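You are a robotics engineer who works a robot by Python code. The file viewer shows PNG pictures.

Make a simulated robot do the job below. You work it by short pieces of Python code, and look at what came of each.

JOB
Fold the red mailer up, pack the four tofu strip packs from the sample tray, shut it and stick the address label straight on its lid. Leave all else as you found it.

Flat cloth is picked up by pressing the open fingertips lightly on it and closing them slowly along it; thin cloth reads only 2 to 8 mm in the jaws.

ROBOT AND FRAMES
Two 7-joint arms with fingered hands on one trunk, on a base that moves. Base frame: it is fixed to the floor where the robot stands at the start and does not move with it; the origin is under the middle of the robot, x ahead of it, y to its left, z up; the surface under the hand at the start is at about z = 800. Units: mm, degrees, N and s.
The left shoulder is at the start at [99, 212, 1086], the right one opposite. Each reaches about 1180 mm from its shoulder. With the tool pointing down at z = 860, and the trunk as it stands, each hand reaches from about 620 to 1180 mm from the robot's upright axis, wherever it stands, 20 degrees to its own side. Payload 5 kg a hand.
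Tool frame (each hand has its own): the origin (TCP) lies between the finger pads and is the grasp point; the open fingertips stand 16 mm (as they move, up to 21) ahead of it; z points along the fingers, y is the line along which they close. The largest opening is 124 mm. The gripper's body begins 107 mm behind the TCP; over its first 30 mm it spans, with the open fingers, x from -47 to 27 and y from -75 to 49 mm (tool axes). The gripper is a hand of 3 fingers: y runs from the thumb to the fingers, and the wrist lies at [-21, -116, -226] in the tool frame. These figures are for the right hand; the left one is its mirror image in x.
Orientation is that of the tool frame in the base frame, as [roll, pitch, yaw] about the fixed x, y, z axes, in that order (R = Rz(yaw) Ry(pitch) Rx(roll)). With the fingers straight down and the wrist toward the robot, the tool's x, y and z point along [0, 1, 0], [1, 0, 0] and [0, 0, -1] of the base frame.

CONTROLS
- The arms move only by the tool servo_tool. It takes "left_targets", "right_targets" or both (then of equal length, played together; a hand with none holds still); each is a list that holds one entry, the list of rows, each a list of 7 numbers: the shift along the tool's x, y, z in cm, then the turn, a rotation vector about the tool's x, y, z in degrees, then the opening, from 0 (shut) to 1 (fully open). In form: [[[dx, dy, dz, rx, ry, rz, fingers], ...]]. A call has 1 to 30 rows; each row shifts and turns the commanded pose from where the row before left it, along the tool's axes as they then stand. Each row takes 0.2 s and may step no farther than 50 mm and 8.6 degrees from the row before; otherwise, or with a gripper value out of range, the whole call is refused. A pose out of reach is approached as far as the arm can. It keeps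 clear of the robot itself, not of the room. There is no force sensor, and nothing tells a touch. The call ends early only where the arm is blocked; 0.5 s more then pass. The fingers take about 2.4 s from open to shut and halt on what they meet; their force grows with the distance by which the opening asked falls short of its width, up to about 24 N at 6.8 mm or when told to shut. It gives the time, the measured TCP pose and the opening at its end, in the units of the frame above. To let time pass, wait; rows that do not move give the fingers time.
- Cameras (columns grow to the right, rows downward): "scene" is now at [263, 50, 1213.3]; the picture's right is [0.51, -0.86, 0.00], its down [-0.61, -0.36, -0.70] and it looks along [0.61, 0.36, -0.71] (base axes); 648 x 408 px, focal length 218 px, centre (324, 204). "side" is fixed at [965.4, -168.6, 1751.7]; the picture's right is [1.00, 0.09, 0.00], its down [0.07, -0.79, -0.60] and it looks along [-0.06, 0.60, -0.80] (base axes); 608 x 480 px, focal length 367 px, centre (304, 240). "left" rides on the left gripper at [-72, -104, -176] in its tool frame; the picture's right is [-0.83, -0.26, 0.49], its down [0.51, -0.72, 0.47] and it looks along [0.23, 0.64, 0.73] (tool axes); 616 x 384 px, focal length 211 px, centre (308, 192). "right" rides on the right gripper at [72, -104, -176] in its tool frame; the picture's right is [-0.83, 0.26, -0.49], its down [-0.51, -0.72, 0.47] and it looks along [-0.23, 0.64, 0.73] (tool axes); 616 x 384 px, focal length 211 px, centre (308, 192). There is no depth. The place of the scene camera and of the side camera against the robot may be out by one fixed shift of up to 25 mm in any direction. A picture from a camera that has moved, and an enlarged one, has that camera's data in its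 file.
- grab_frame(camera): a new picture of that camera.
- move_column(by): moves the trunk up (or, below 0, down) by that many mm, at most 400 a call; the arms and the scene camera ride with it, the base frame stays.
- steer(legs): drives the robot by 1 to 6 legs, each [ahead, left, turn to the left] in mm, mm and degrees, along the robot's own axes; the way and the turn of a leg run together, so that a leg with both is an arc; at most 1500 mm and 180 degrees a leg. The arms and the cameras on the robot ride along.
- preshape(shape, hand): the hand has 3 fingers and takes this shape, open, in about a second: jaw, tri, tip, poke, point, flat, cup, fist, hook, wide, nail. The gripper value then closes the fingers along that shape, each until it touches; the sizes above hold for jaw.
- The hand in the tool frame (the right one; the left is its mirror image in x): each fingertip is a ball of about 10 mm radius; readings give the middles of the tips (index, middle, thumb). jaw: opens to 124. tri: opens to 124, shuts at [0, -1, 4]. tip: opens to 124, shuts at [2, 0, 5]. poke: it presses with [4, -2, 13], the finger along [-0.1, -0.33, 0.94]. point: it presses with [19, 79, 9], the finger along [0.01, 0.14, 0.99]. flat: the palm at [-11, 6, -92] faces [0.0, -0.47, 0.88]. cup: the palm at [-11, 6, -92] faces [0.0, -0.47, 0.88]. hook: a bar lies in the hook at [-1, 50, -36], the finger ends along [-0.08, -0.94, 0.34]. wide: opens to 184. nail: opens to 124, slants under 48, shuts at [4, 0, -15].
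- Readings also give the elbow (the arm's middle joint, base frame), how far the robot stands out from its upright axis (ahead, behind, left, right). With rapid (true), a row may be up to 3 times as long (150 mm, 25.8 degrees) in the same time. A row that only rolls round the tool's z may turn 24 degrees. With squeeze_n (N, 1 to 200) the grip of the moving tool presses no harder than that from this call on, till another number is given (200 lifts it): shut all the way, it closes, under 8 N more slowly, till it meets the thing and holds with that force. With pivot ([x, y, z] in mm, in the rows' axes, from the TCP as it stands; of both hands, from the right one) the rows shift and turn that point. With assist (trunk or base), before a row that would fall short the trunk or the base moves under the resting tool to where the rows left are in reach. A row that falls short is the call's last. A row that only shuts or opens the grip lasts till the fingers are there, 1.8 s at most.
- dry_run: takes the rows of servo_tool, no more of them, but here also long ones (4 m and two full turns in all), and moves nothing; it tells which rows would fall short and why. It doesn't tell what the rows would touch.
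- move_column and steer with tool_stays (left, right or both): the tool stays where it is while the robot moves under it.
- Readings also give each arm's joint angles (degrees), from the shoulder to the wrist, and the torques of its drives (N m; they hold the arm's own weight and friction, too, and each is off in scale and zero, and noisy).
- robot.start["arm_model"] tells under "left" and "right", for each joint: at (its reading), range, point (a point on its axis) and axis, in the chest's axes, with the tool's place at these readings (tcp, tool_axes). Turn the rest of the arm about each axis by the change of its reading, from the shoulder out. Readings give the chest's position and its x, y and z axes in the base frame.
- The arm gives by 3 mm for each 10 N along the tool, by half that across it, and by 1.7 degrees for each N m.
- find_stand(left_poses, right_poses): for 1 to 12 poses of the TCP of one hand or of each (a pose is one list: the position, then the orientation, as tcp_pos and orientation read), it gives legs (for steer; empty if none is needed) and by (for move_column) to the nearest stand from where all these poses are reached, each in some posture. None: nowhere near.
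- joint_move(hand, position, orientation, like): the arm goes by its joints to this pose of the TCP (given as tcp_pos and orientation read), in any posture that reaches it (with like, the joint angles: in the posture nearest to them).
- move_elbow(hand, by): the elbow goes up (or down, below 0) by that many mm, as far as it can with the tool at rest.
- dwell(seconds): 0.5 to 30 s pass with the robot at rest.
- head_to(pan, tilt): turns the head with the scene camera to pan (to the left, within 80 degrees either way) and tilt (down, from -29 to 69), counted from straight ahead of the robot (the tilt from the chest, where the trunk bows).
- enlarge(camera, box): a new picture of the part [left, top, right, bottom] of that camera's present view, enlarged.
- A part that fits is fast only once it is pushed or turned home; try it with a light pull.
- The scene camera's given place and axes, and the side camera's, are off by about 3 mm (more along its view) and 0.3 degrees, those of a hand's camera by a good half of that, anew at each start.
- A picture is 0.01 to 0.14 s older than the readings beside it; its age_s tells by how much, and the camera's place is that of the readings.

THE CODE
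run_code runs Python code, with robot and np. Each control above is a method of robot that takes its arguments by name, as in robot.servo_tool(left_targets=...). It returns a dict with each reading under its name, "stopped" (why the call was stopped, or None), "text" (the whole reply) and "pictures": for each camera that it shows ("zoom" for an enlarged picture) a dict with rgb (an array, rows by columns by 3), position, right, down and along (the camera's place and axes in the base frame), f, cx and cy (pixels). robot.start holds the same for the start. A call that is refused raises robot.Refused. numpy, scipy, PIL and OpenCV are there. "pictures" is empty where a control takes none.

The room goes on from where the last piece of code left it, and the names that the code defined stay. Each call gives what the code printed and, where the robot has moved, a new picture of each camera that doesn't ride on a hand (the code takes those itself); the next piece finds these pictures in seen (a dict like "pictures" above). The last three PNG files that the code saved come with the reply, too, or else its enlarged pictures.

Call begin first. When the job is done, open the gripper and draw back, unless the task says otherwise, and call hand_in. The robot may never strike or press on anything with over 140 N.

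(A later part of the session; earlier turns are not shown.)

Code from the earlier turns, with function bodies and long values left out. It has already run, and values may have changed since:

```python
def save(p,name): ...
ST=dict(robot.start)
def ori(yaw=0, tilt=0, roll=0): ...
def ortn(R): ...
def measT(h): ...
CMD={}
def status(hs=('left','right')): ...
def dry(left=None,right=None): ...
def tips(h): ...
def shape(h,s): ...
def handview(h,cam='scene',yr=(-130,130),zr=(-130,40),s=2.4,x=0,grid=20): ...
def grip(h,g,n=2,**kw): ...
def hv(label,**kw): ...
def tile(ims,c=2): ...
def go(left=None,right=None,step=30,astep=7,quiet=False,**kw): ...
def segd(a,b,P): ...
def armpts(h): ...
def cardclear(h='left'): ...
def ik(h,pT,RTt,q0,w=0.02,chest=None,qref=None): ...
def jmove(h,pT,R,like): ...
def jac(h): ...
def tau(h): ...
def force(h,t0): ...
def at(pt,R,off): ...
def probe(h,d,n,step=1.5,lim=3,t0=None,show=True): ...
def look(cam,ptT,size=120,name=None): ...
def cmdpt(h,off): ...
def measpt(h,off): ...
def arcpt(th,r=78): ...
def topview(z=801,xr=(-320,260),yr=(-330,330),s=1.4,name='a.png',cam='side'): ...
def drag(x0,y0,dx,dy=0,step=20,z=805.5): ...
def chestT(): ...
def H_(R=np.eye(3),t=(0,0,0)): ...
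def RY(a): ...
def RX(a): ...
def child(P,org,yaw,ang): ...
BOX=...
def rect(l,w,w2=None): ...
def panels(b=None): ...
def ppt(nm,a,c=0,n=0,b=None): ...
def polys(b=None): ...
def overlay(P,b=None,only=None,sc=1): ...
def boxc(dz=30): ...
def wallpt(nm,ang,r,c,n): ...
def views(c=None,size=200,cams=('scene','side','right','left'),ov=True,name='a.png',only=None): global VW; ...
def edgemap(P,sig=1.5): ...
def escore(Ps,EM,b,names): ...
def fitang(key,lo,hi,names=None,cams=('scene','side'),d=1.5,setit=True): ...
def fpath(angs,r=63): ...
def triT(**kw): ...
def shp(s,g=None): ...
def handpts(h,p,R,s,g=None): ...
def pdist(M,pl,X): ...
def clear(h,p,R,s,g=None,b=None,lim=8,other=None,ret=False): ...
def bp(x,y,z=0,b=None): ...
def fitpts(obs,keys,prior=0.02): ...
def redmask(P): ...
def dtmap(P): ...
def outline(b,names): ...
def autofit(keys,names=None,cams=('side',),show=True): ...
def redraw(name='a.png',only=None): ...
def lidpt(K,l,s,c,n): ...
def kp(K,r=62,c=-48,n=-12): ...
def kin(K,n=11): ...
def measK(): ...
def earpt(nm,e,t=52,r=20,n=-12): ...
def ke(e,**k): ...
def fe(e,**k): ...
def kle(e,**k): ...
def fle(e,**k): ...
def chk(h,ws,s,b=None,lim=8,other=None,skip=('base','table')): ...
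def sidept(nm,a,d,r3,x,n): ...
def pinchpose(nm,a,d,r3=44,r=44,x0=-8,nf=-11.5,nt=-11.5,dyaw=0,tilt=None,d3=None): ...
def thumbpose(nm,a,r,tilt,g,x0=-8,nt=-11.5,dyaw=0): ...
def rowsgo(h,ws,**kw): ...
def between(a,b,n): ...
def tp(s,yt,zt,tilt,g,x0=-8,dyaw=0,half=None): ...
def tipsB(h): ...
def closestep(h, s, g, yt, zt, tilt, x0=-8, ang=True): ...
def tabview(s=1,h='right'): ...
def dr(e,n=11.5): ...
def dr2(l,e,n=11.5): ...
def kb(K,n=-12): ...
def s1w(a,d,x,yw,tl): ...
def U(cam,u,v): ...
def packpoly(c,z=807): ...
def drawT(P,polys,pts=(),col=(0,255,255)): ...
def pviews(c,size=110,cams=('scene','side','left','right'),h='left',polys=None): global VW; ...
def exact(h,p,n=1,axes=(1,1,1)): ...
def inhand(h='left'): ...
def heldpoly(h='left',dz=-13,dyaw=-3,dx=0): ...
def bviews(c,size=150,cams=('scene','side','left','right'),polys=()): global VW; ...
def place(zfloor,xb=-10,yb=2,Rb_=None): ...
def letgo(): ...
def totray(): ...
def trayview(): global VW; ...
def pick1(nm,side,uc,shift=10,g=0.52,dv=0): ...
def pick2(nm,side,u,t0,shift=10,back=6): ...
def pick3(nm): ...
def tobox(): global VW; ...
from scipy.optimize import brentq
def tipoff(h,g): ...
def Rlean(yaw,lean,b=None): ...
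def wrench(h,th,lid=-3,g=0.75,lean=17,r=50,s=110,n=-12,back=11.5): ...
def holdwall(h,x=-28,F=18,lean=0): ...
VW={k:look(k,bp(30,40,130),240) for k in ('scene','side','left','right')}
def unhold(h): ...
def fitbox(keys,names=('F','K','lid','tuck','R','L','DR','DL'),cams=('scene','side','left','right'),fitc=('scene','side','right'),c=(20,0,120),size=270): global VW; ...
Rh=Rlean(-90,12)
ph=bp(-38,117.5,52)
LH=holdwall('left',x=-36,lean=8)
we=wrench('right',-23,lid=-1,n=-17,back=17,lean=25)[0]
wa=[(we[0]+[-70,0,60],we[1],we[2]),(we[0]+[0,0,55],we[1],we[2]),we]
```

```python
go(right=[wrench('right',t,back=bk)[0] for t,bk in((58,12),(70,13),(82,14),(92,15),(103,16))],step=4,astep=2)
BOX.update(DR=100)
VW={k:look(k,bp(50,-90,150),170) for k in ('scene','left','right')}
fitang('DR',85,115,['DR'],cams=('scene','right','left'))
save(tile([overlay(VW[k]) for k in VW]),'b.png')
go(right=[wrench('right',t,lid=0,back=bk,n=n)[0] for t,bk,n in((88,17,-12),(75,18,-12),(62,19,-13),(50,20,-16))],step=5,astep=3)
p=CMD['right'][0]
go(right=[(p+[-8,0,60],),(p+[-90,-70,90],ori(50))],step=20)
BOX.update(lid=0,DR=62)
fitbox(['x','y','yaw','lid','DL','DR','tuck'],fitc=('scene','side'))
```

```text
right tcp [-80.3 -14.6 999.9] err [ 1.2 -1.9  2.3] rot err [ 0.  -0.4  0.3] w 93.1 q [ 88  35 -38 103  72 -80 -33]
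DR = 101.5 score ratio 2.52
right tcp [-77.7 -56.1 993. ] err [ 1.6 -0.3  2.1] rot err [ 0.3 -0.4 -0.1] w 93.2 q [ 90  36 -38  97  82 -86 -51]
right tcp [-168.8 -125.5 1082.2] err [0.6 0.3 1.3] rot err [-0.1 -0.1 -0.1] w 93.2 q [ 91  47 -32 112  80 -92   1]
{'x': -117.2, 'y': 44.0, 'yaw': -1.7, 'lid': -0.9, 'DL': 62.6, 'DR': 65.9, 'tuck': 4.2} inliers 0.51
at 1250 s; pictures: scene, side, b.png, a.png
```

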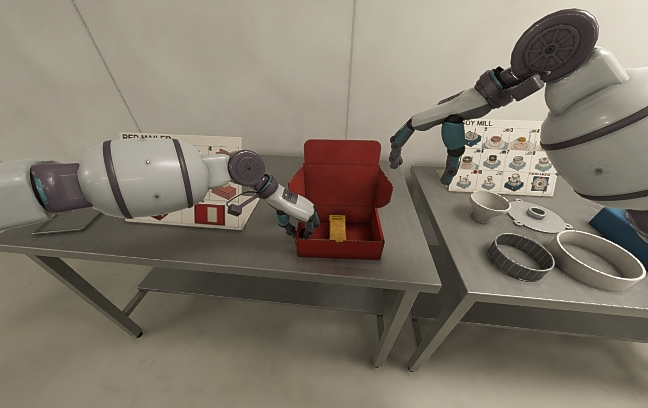

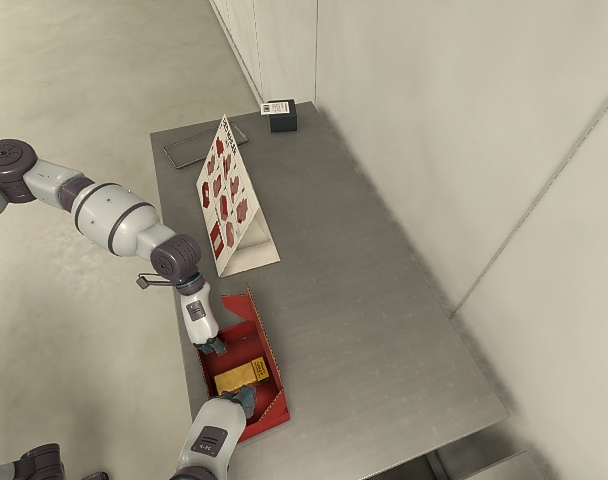

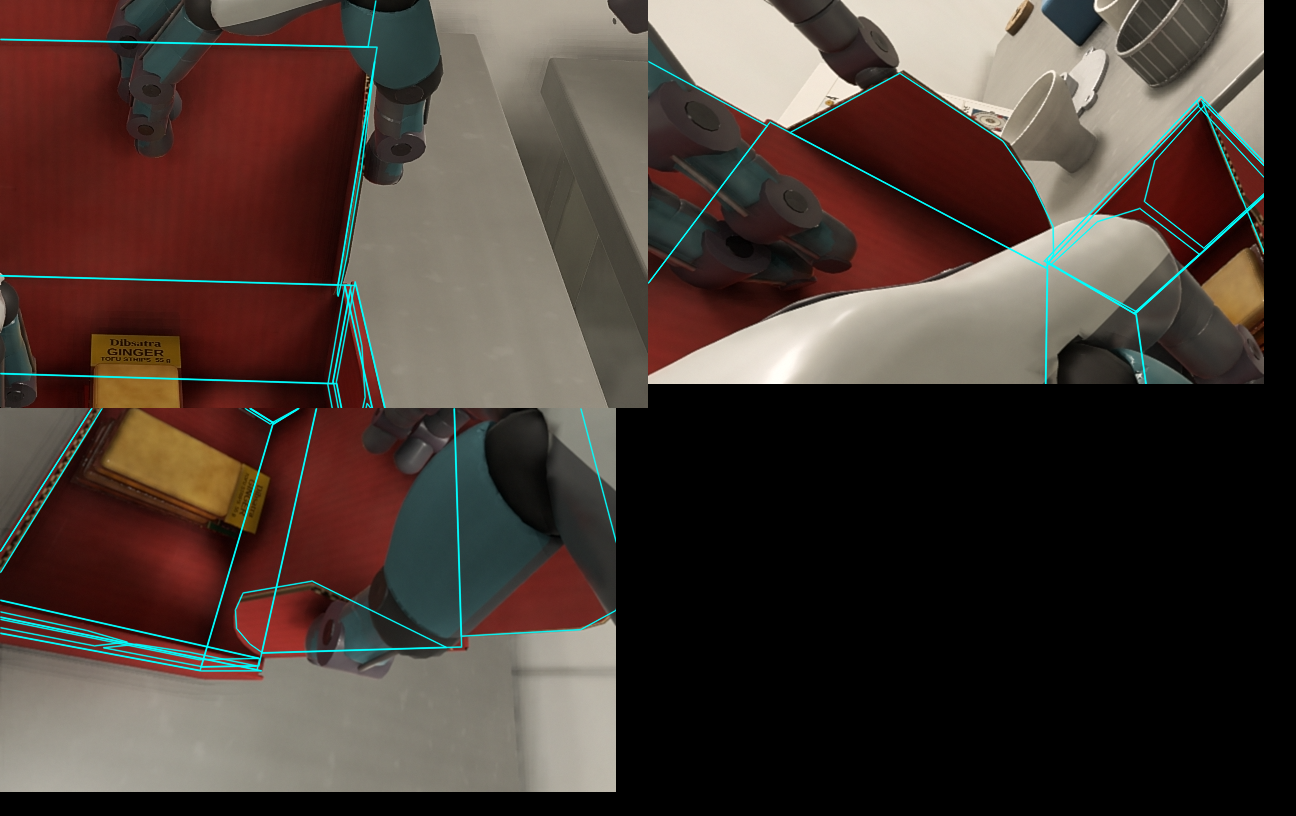

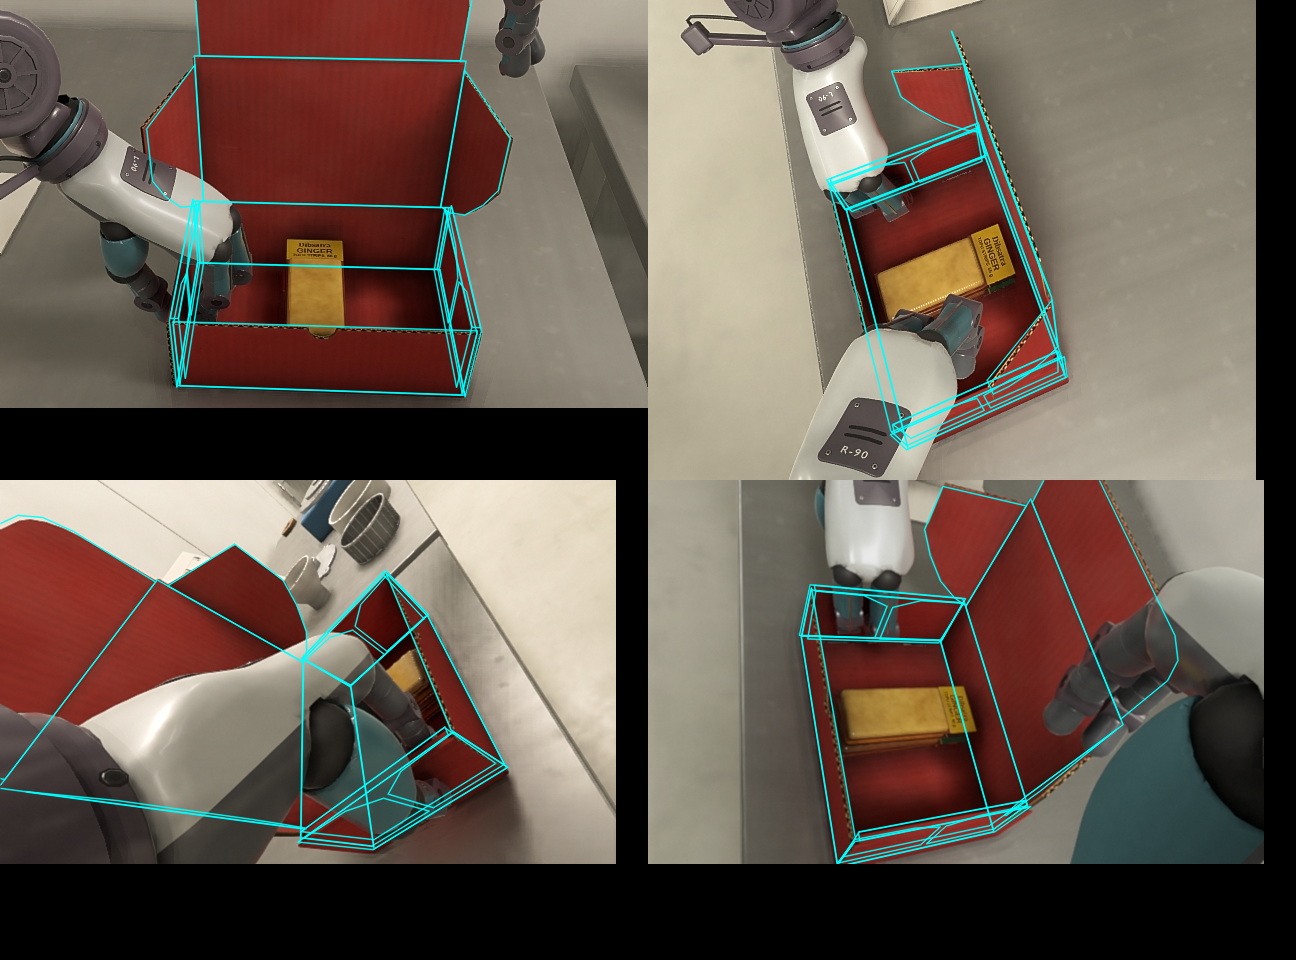

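```python
def tuckw(l,th,ta,g=0.0,y=-40,r=54):
    b={**BOX,'lid':l,'tuck':th};R=ori(BOX['yaw'],ta)
    return (ppt('tuck',r,y,0,b)-R@np.array([0,0,4.]),R,g),b
TS=[(-1,4,8),(-3,20,19),(-6,40,33),(-9,62,48),(-12,82,62),(-14,97,72),(-15,108,79)]
for t in TS:
    w,b=tuckw(*t);print(t,clear('right',w[0],w[1],'jaw',0.02,b,15,other=LH))
w0=tuckw(*TS[0],g=0.3)[0]
wa=[(w0[0]+[-60,-20,60],w0[1],0.3),(w0[0]+[0,0,50],w0[1],0.3),w0]
chk('right',wa,'jaw',other=LH)
dry(right=wa+[tuckw(*t)[0] for t in TS[1:]])
```

```text
(-1, 4, 8) {'tuck': (-2.0, 'm3')}
(-3, 20, 19) {'tuck': (-2.0, 'i3')}
(-6, 40, 33) {'tuck': (-2.1, 'i3')}
(-9, 62, 48) {'tuck': (-2.3, 'i3')}
(-12, 82, 62) {'tuck': (-2.4, 'i3')}
(-14, 97, 72) {'tuck': (-2.6, 'i3')}
(-15, 108, 79) {'tuck': (-2.8, 'i3')}
chk right {}
every row is in reach
right fingertips at the last pose, as now bent (base frame): [[867.0, 109.0, 1077.0], [879.0, 88.0, 1077.0], [852.0, 90.0, 965.0]]
at 1250 s; pictures: scene, side
```

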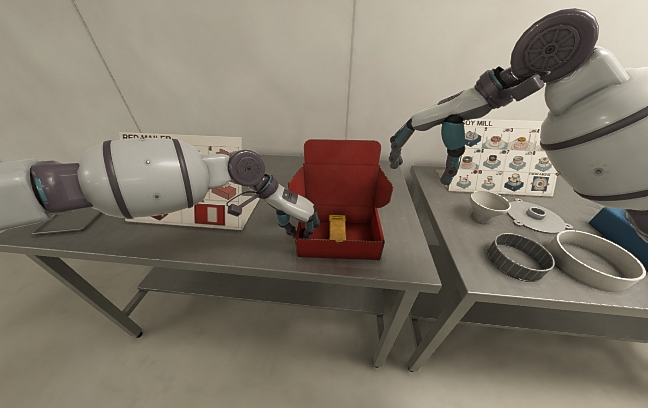

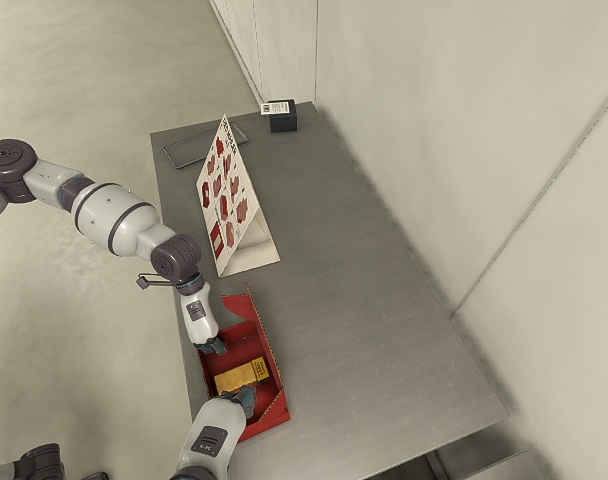

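```python
go(right=wa[:2],step=20)
go(right=wa[2:],step=10);exact('right',w0[0])
go(right=[(None,None,0.0),(None,),(None,)],squeeze_n=20)
print(np.array(ST['right_fingertips']))
tR0=tau('right')
go(right=[tuckw(*t)[0] for t in TS[1:4]],step=4,astep=3)
print(np.array(ST['right_fingertips']),armpts('right')[3:6])
BOX.update(lid=TS[3][0],tuck=TS[3][1])
bviews(bp(50,0,190),220)
```

```text
right tcp [ -44.5    1.3 1137.3] err [ 1.1 -0.6  1.4] rot err [-0.  -0.1  0.2] w 37.4 q [ 108   29  -51  104   42 -102   53]
right tcp [ -44.4    0.6 1086.3] err [ 1.3 -1.2  0.4] rot err [-0.  -0.3  0.1] w 37.4 q [103  30 -52 106  39 -99  54]
exact right [ 0.5 -0.9  0.7]
right tcp [ -45.1    0.9 1086.1] err [ 1.9 -2.2  0.7] rot err [-0.1 -0.2  0.2] w 0.1 q [103  30 -52 106  39 -99  54]
[[  8.4   7.5   3.7]
 [-14.5   7.8   5.3]
 [ -0.1  -8.6   2.9]]
right tcp [ -67.2    3.  1070.9] err [0.2 0.5 9.7] rot err [-0.  -0.9  0. ] w 0.4 q [ 91  39 -62 125  -8 -82  70]
[[  8.4  11.2   5.1]
 [-16.5  10.4   5.1]
 [ -0.7  -7.2   2. ]] [[-435.4 -415.9  997.7]
 [-373.5 -289.2 1034.7]
 [-315.4  -11.2 1132.4]]
at 1261 s; pictures: scene, side, a.png
```

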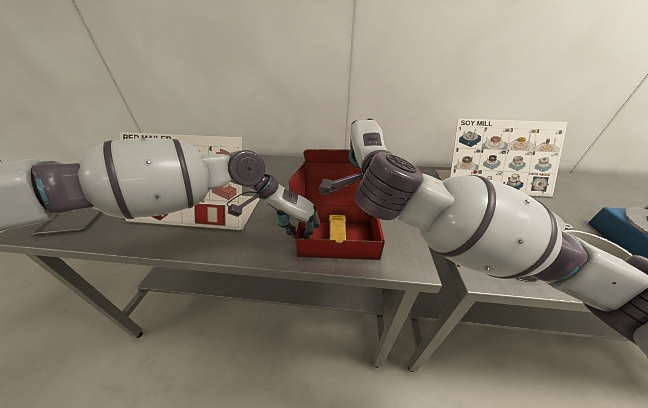

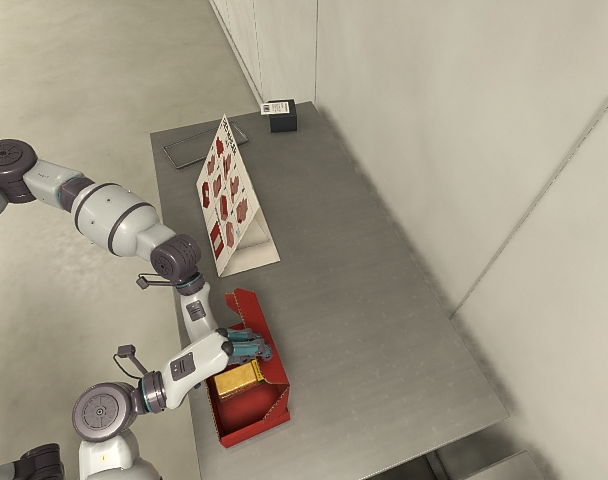

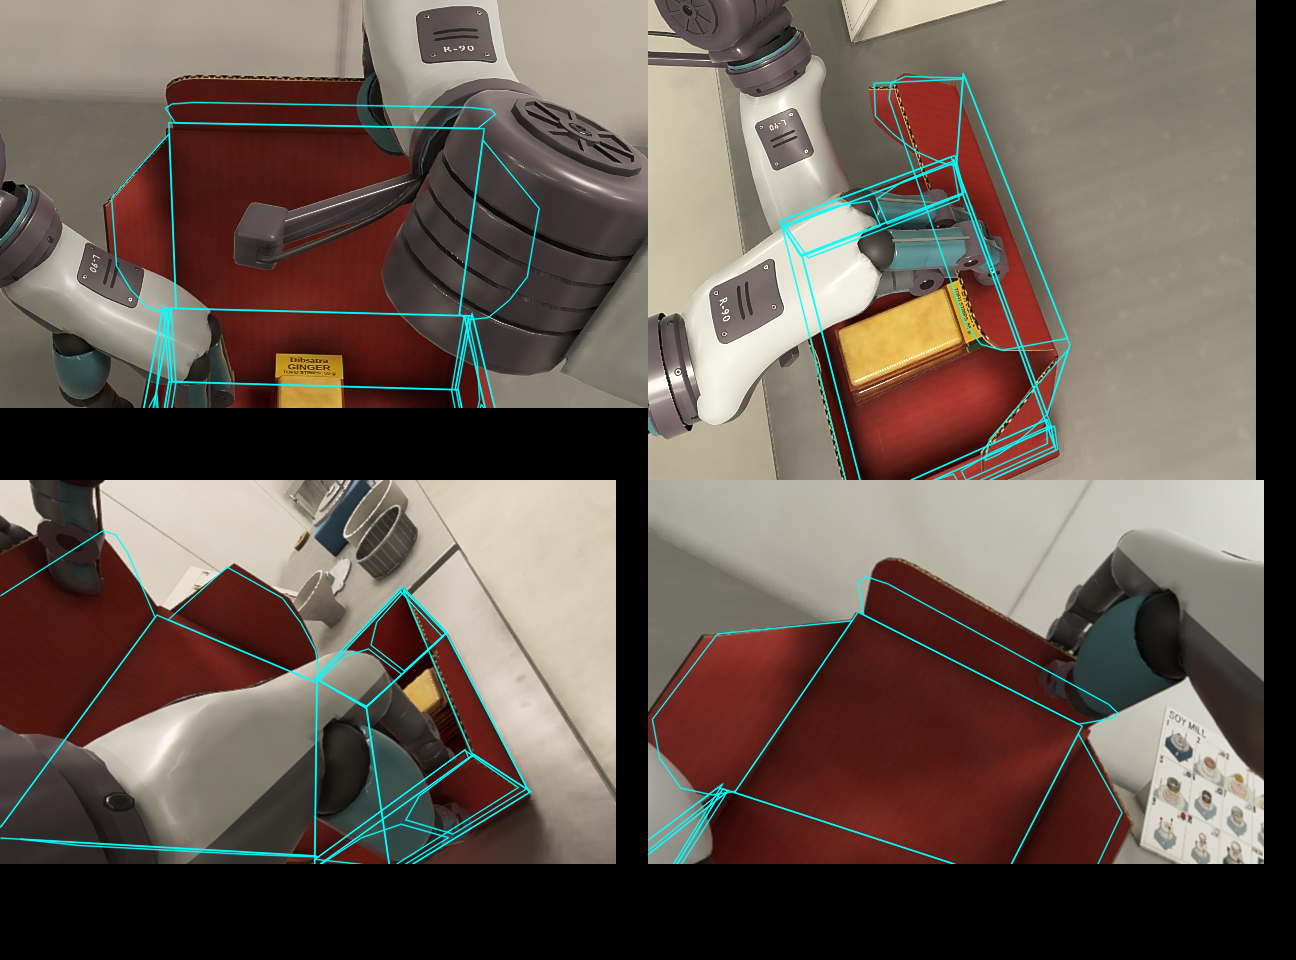

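```python
print(force('right',tR0))
go(right=[tuckw(*t)[0] for t in TS[4:6]],step=4,astep=3)
print(force('right',tR0),np.array(ST['right_fingertips']),armpts('right')[3:6])
def fitlt(lr,tr,cams=('scene','side','right','left'),c=(50,0,190),size=220,names=('lid','tuck','DL','DR')):
    global VW
    VW={k:look(k,bp(*c),size) for k in ('scene','side','left','right')}
    Ps=[VW[k] for k in cams];EM=[edgemap(P,2) for P in Ps];best=[]
    for l in np.arange(lr[0],lr[1]+.1,1.5):
        for t in np.arange(tr[0],tr[1]+.1,2.):
            best.append((round(escore(Ps,EM,{**BOX,'lid':l,'tuck':t},list(names))),float(l),float(t)))
    best.sort(reverse=True);print(best[:4]);BOX.update(lid=best[0][1],tuck=best[0][2])
    save(tile([overlay(VW[k]) for k in VW]),'a.png')
fitlt((-20,0),(70,110))
```

```text
[ -5.5  -5.8 -15.1]
right tcp [ -63.9    1.5 1038.3] err [ 1.8 -1.   7.1] rot err [-0.1 -0.5  0. ] w 0.0 q [ 81  40 -69 121 -46 -73  86]
[-22.  -11.4 -11.5] [[  8.9  10.    4.4]
 [-16.5  10.4   5.1]
 [  1.3  -7.9   2.8]] [[-473.9 -422.   943.1]
 [-402.4 -295.1  948.3]
 [-316.2  -11.3  995.6]]
[(54204, -14.0, 90.0), (53559, -14.0, 88.0), (50629, -14.0, 92.0), (48271, -14.0, 86.0)]
at 1263 s; pictures: scene, side, a.png
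```

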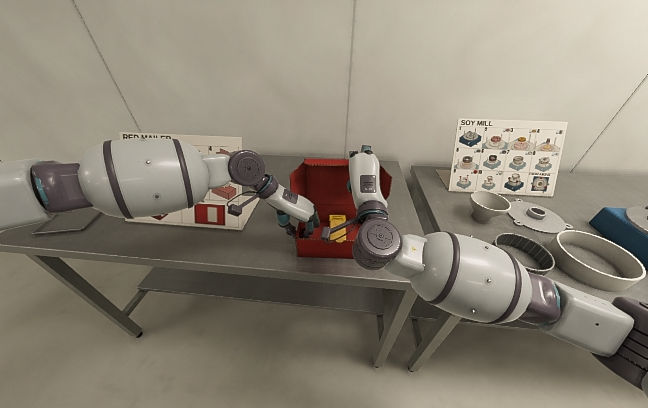

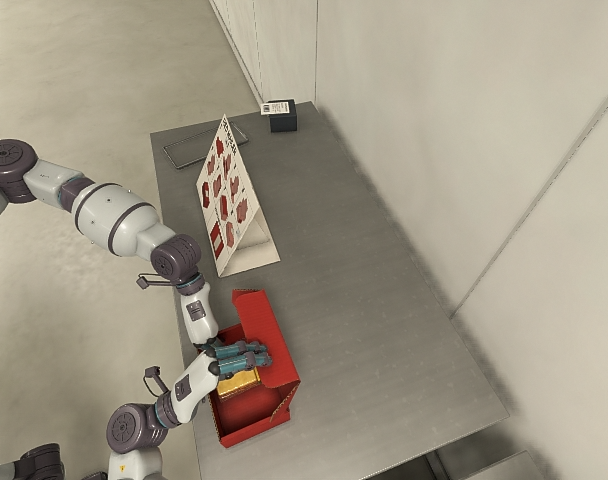

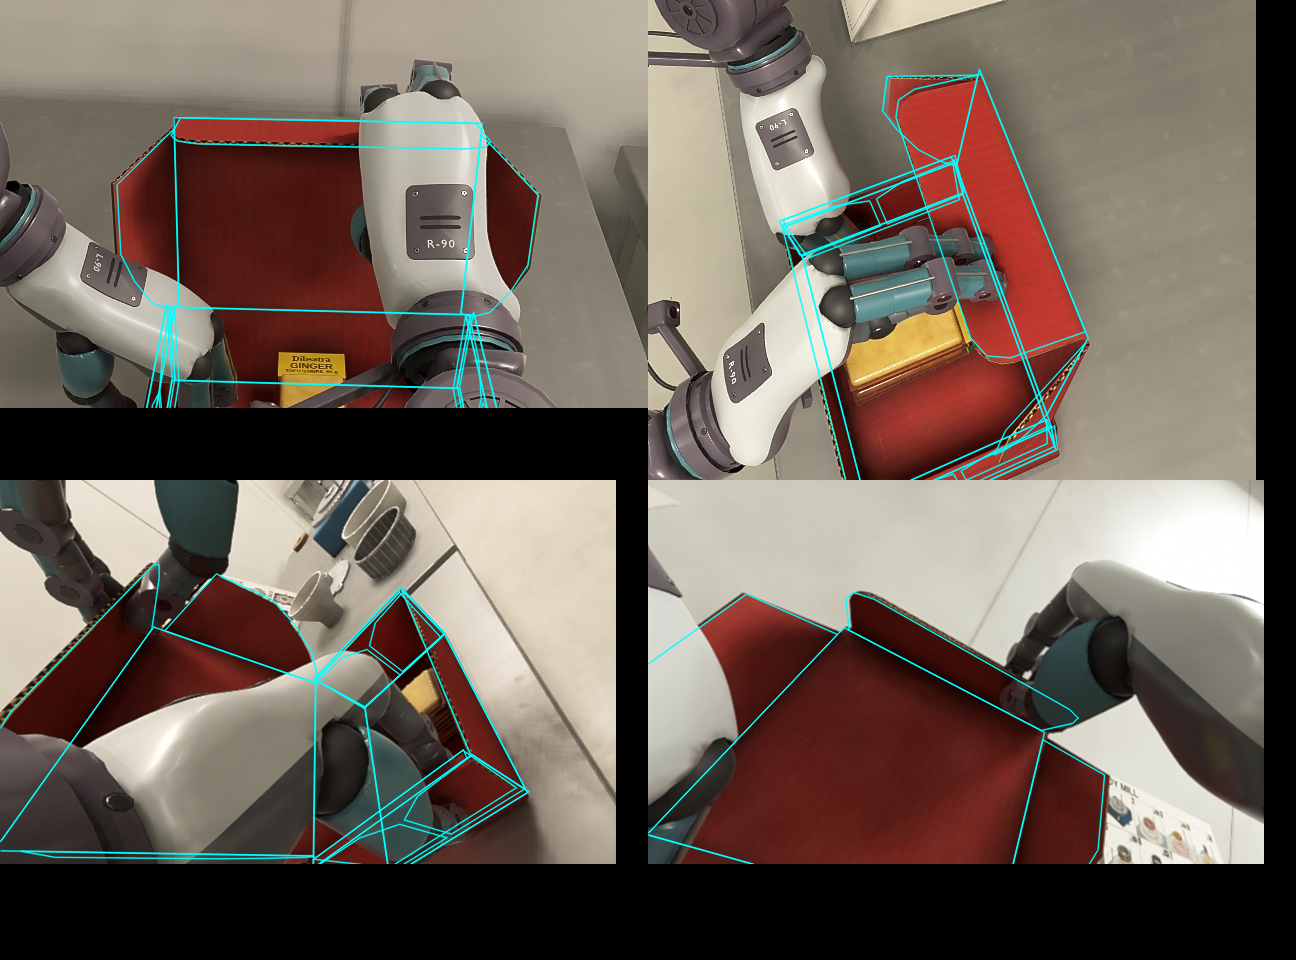

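```python
go(right=[tuckw(-15,106,77)[0],tuckw(-16,114,81)[0]],step=4,astep=3)
fitlt((-22,-8),(92,122))
print(armpts('right')[3:6])
```

```text
right tcp [ -60.7    1.5 1021.3] err [-0.  -0.8  6.1] rot err [-0.3 -1.   0.2] w 0.0 q [ 79  40 -71 115 -62 -71  95]
[(59407, -16.0, 106.0), (58327, -16.0, 108.0), (54775, -16.0, 110.0), (54227, -17.5, 108.0)]
[[-482.5 -417.1  927.4]
 [-404.8 -294.1  917.9]
 [-301.   -13.1  938.9]]
at 1265 s; pictures: scene, side, a.png
```

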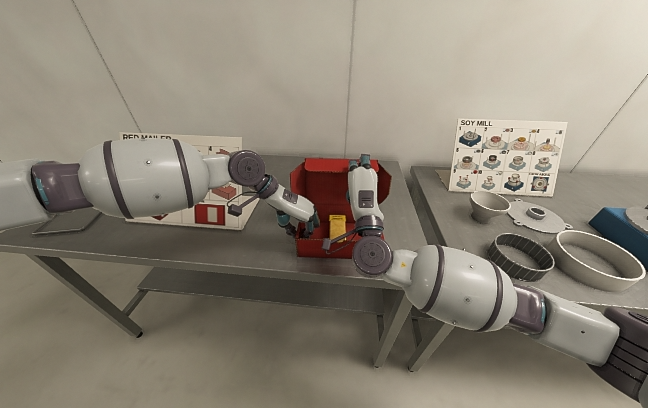

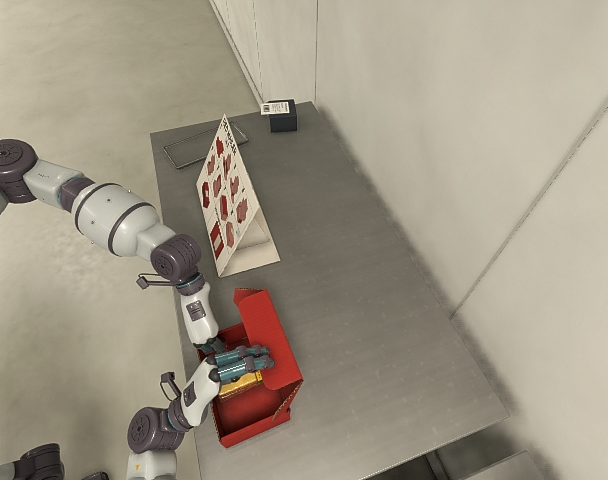

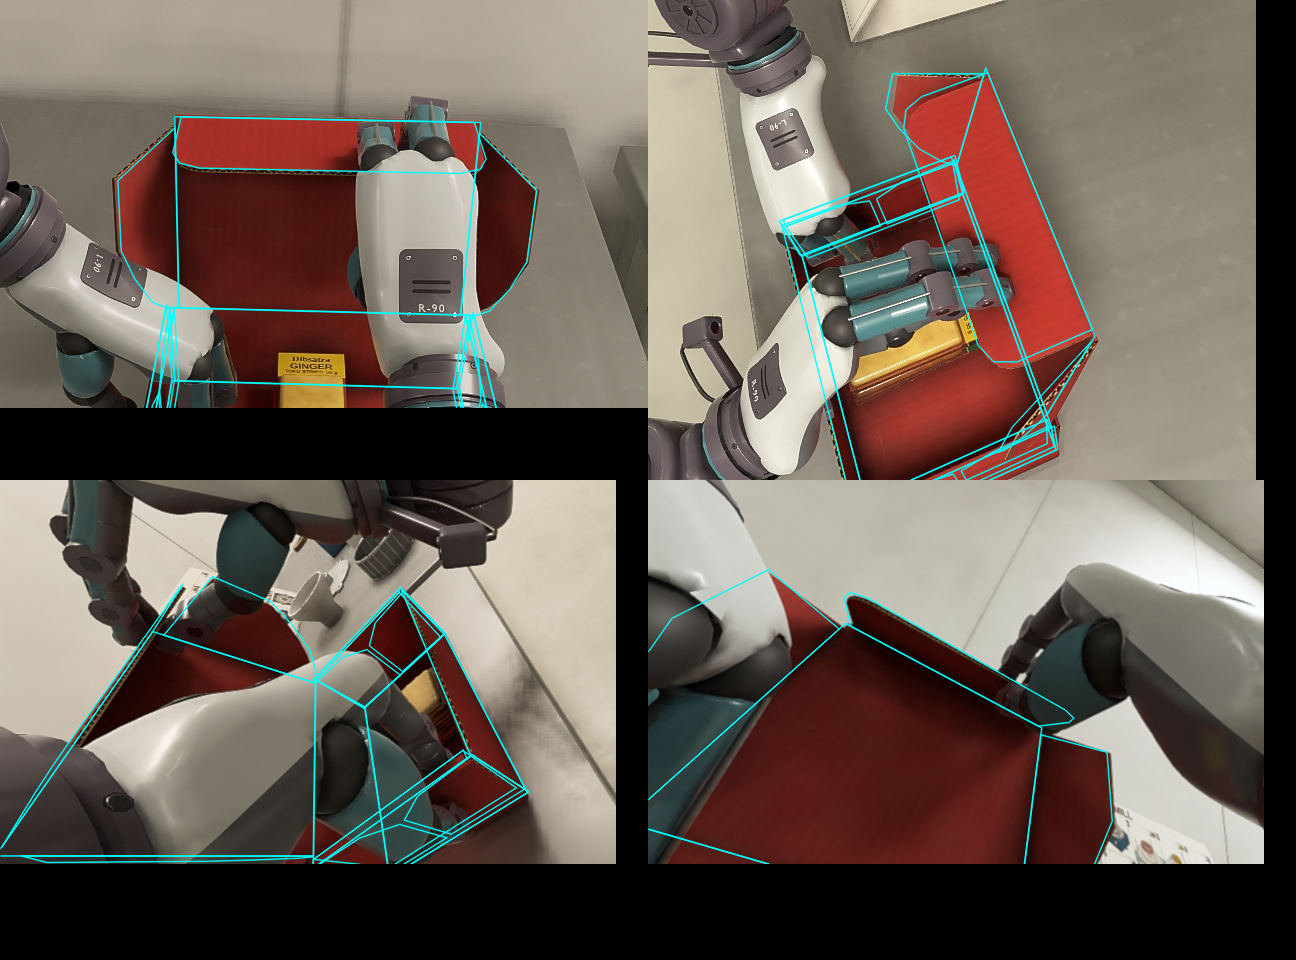

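```python
go(right=[tuckw(-11,95,73)[0],tuckw(-6,82,66)[0],tuckw(-2,74,62)[0]],step=5,astep=3)
go(right=[(None,None,0.15),(None,)],squeeze_n=200,quiet=True)
go(right=[(None,None,0.35),(None,)],quiet=True)
p,R=CMD['right'][:2]
go(right=[(p-R[:,2]*50,)],step=10)
go(right=[(p+[-90,-110,70],ori(30,25))],step=20)
fitlt((-16,6),(56,90))
print(armpts('right')[3:6])
```

```text
right tcp [ -91.8    2.8 1048.9] err [ 2.5 -0.5  2.8] rot err [-0.1 -0.4  0.2] w 0.0 q [ 84  41 -66 127 -31 -78  78]
right tcp [-136.5    3.7 1072.2] err [ 1.8 -0.9  2.7] rot err [-0.  -0.3  0.2] w 44.0 q [ 84  42 -66 134 -30 -83  74]
right tcp [-183.4 -108.7 1119.1] err [ 0.8 -2.   3. ] rot err [-0.2 -0.2  0.1] w 43.9 q [105  69 -58 130  63 -54  37]
[(69949, -7.0, 74.0), (67571, -7.0, 76.0), (67462, -5.5, 72.0), (66951, -5.5, 74.0)]
[[-582.8 -578.7 1142.3]
 [-486.3 -479.  1186.9]
 [-346.  -227.9 1273.2]]
at 1274 s; pictures: scene, side, a.png
```

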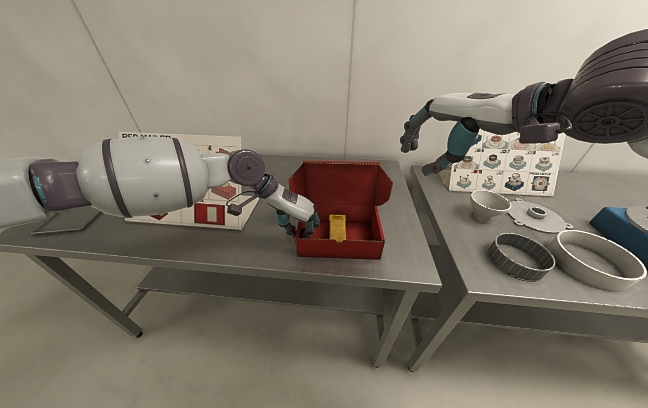

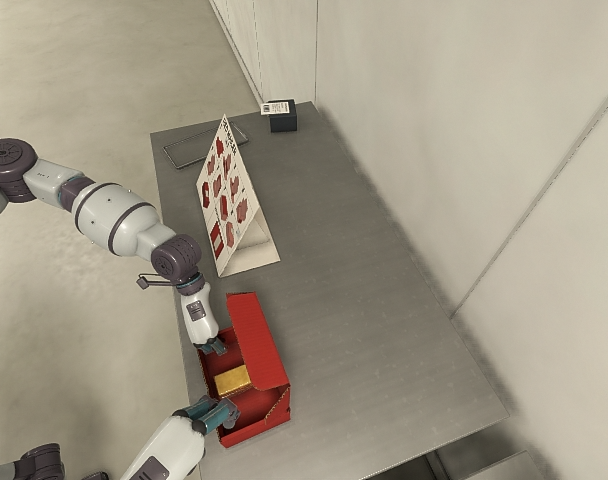

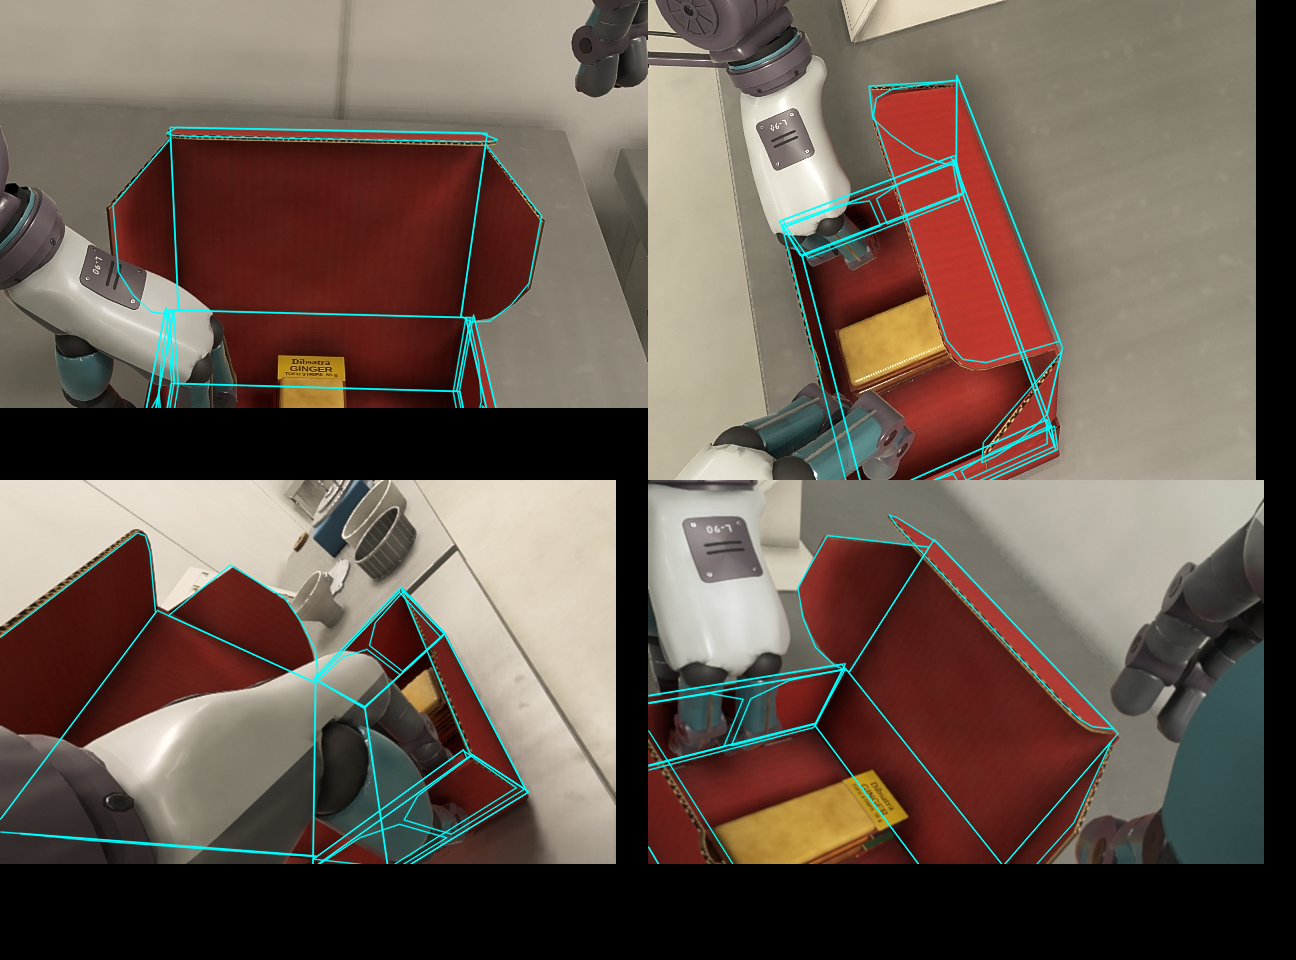

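```python
unhold('left')
go(left=[(CMD['left'][0]+[-60,70,50],),(bp(-70,210,250),ori(-55))],step=20)
fitbox(['x','y','yaw','lid','DL','DR','tuck'],fitc=('scene','side'))
def lidw(h,l,yt=119.3,s=105,r=31,back=11.3,g=0.38,fac=0.75,yw=None):
    sg=1 if h=='left' else -1
    b={**BOX,'lid':l};M=panels(b)['lid'][0];T=(M@np.array([s,sg*yt,r,1.]))[:3];o=tipoff(h,g)
    lean=fac*(l+BOX['K']-90)
    def f(y):
        R=Rlean(-sg*y,lean);p=T-R@o['t']
        return max((p+R@o[k]-M[:3,3])@M[:3,2] for k in 'im')+back
    if yw is None: yw=brentq(f,5,85)
    R=Rlean(-sg*yw,lean)
    return (T-R@o['t'],R,g),b,yw
LS=[(-7,112),(3,107),(13,103),(23,100),(35,100),(47,103),(57,108)]
for l,s in LS:
    w,b,yw=lidw('left',l,s=s);b.update(DL=92,DR=92);print(l,round(yw),clear('left',w[0],w[1],'jaw',w[2],b,8))
ent={}
for h in('left','right'):
    w=lidw(h,BOX['lid'],yt=146,s=112,r=21,back=20)[0]
    ent[h]=[(w[0]+[0,0,75],w[1],w[2]),w];chk(h,ent[h],'jaw')
dry(left=ent['left']+[lidw('left',l,s=s)[0] for l,s in LS],right=ent['right']+[lidw('right',l,s=s)[0] for l,s in LS])
```

```text
left tcp [-180.   254.5 1049.1] err [ 0.9 -1.5 -1.9] rot err [-0.1  0.   0.1] w 36.9 q [ 140   60 -100  112  104  -55   -5]
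{'x': -116.1, 'y': 42.3, 'yaw': -2.4, 'lid': -5.6, 'DL': 58.3, 'DR': 68.9, 'tuck': 71.8} inliers 0.62
-7 42 {'lid': (0.0, 'i3'), 'DL': (-0.4, 't3')}
3 41 {'lid': (-0.0, 'i3'), 'DL': (-0.4, 't3')}
13 41 {'lid': (-0.0, 'i3'), 'DL': (-0.4, 't3')}
23 41 {'lid': (-0.0, 'i3'), 'DL': (-0.4, 't3')}
35 41 {'lid': (-0.0, 'i3'), 'DL': (-0.4, 't3')}
47 40 {'lid': (-0.0, 'i3'), 'DL': (-0.4, 't3')}
57 39 {'lid': (0.0, 'i3'), 'DL': (-0.4, 't3')}
chk left {'lid': (5.5, 'i3', 0.83), 'tuck': (5.5, 'i3', 0.83)}
chk right {'lid': (5.5, 'i3', 0.81), 'tuck': (5.5, 'i3', 0.81)}
every row is in reach
left fingertips at the last pose, as now bent (base frame): [[755.0, 167.0, 938.0], [756.0, 189.0, 948.0], [709.0, 191.0, 912.0]]
right fingertips at the last pose, as now bent (base frame): [[826.0, 38.0, 942.0], [844.0, 26.0, 952.0], [818.0, -19.0, 914.0]]
at 1280 s; pictures: scene, side, a.png
```

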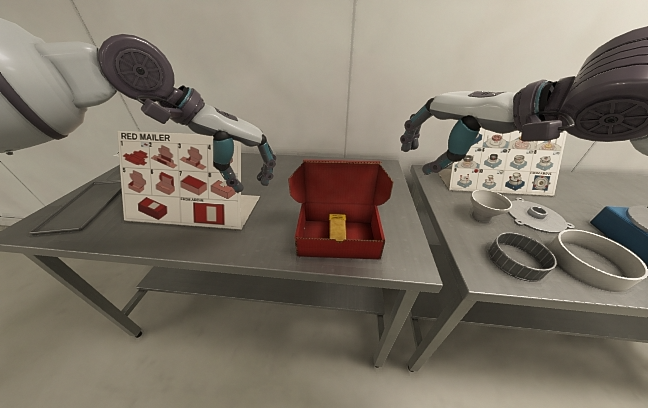

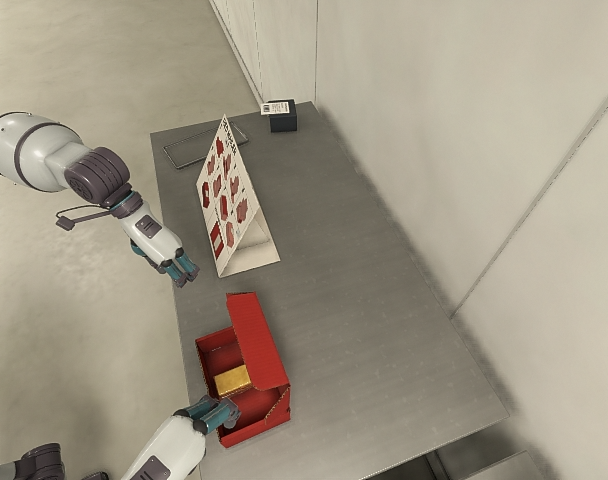

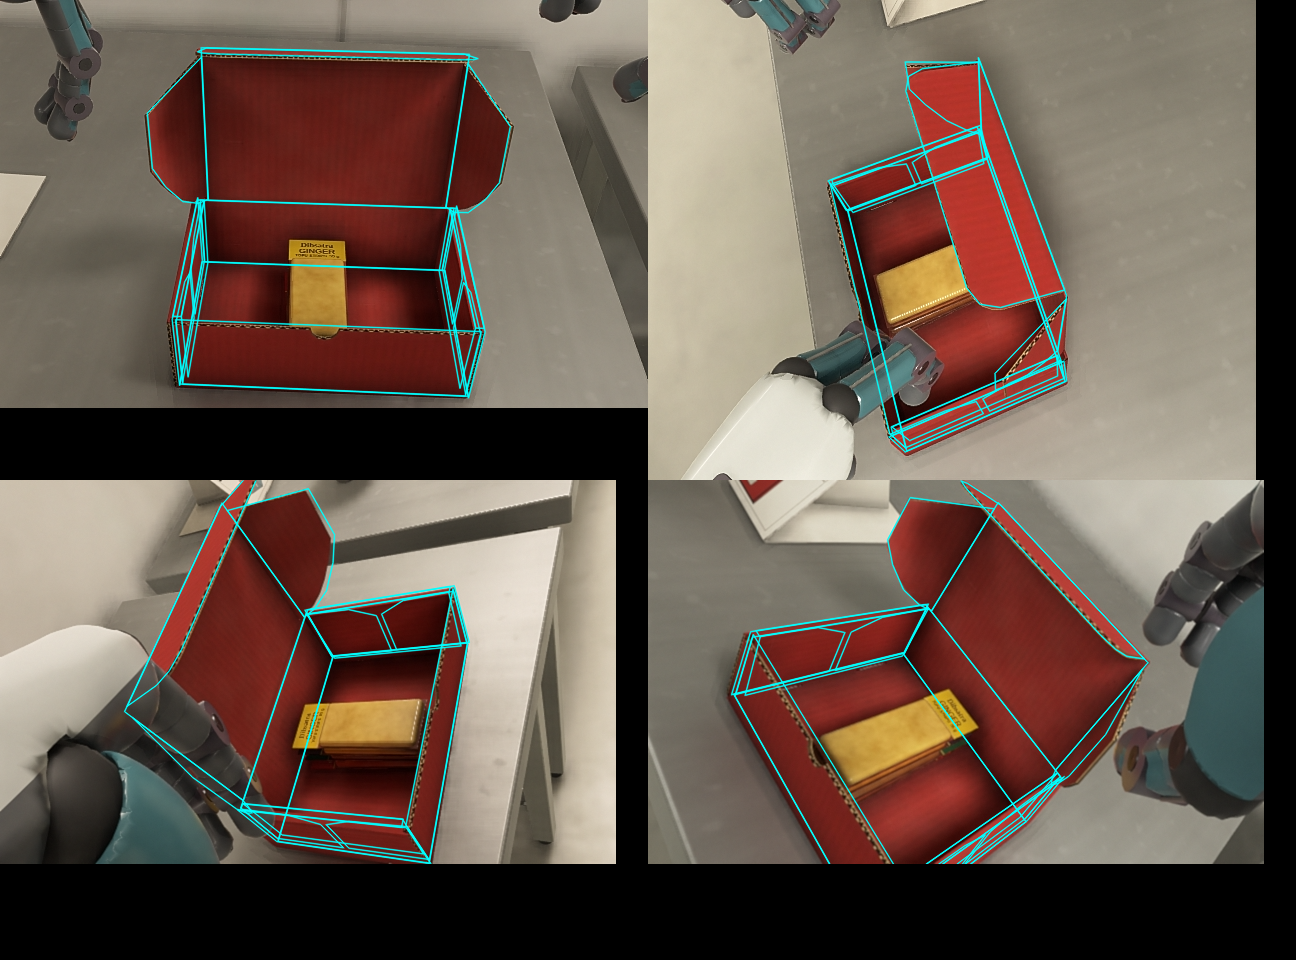

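```python
BOX.update(y=43.8,yaw=-2.1,x=-116.8,DL=60,DR=67,tuck=73,lid=-6)
for h in('left','right'):
    w=lidw(h,BOX['lid'],yt=146,s=112,r=21,back=20)[0]
    ent[h]=[(w[0]+[0,0,75],w[1],w[2]),w]
go(left=ent['left'][:1],right=ent['right'][:1],step=20)
go(left=ent['left'][1:],right=ent['right'][1:],step=10)
exact('left',ent['left'][1][0]);exact('right',ent['right'][1][0])
OFF={h:CMD[h][0]-ent[h][1][0] for h in ent};print(OFF)
def both(ls,step=4,astep=2,**kw):
    W={h:[] for h in OFF}
    for d in ls:
        for h in W:
            w=lidw(h,**d)[0];W[h].append((w[0]+OFF[h],w[1],w[2]))
    go(**W,step=step,astep=astep,**kw)
    print('L',tipsB('left').ravel(),'\nR',tipsB('right').ravel())
both([dict(l=-6,yt=134,s=112,r=25,back=17),dict(l=-6,yt=124,s=112,r=29,back=14),dict(l=-6,yt=116,s=112,r=31,back=12)])
BOX.update(DL=92,DR=92)
bviews(bp(40,0,140),210)
```

```text
left tcp [ -22.5  163.4 1067.4] err [ 1.2 -1.3 -2.4] rot err [ 0.3 -0.  -0.1] w 46.9 q [ 137   38 -100   86  104  -57    1]
right tcp [ -29.9  -84.3 1071.4] err [ 2.8 -0.7  1.6] rot err [-0.2 -0.4 -0.2] w 47.4 q [115  44 -66  90  85 -76   5]
left tcp [-23.4 163.9 992.8] err [ 0.2 -0.8 -2. ] rot err [ 0.1  0.2 -0.1] w 46.9 q [ 133   39 -102   88  101  -52    2]
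right tcp [-31.7 -85.1 996.7] err [ 1.1 -1.5  1.9] rot err [ 0.1 -0.1 -0.1] w 47.6 q [110  45 -68  91  82 -70   5]
exact left [-0.1  0.6  0.1]
exact right [ 0.3 -1.3 -0.5]
{'left': array([-0.2,  0.8,  2. ]), 'right': array([-1.2,  1.5, -1.9])}
left tcp [-34.8 136.8 996.5] err [-0.8 -0.1 -1.2] rot err [ 0.   0.1 -0.4] w 47.8 q [ 135   37 -105   90   99  -50    9]
right tcp [-39.8 -55.4 994.4] err [ 2.2 -2.6  0.6] rot err [ 0.1 -0.3  0.1] w 48.0 q [110  44 -69  94  79 -70  11]
L [ 97.5  68.1 188.9 113.2  84.7 188.5  52.6 120.3 194.5] 
R [  99.6  -68.   187.2  115.1  -85.4  186.7   54.3 -119.9  191.6]
at 1290 s; pictures: scene, side, a.png
```

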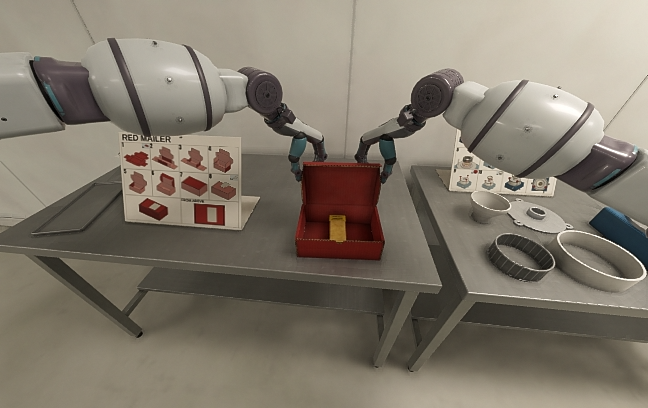

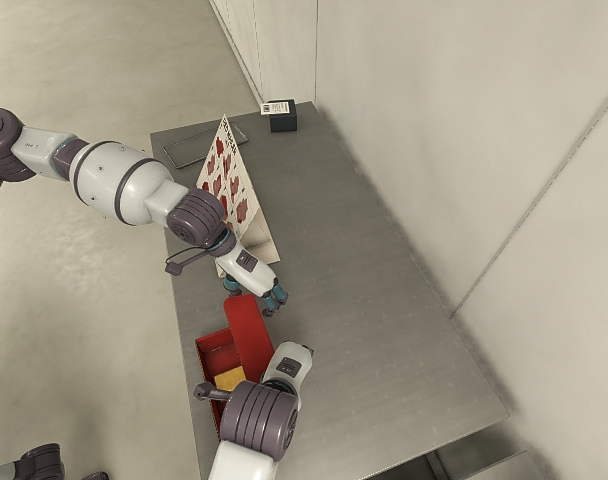

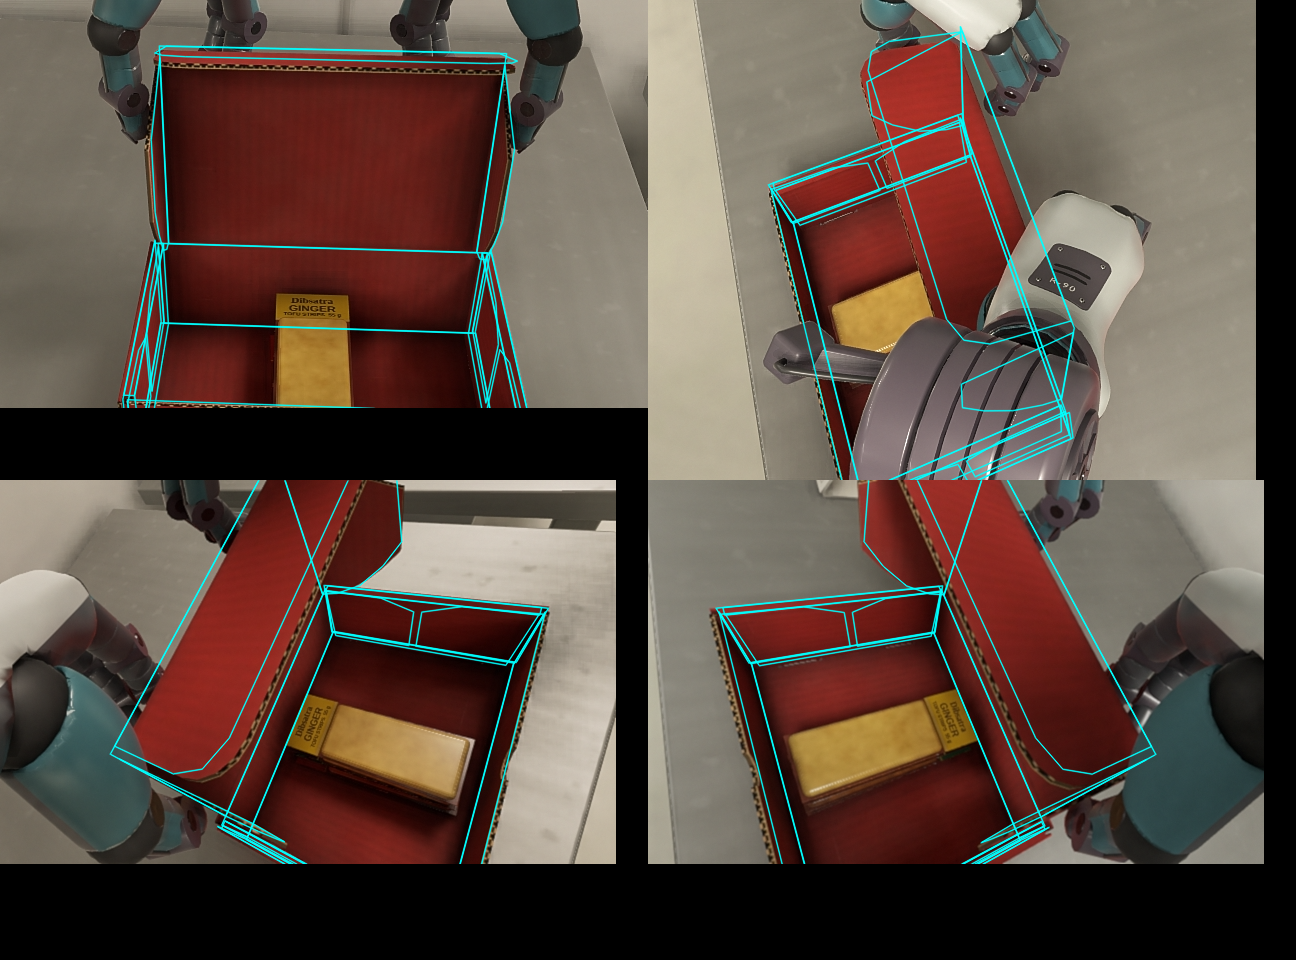

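```python
fitang('lid',-8,6,['lid','tuck'],cams=('scene','side','left','right'),d=1)
fitang('DL',80,104,['DL'],cams=('scene','left','right'),d=1)
fitang('DR',80,104,['DR'],cams=('scene','left','right'),d=1)
def flapviews():
    a=look('left',bp(40,110,90),70);b=look('right',bp(40,-110,90),70);c=look('scene',bp(30,100,110),70);d=look('scene',bp(30,-100,110),70)
    save(tile([a['rgb'],b['rgb'],c['rgb'],d['rgb']]),'b.png')
flapviews()
save(tile([overlay(VW[k]) for k in VW]),'a.png')
```

```text
lid = -4.0 score ratio 2.65
DL = 90.0 score ratio 2.09
DR = 95.0 score ratio 1.62
at 1290 s; pictures: b.png, a.png
```

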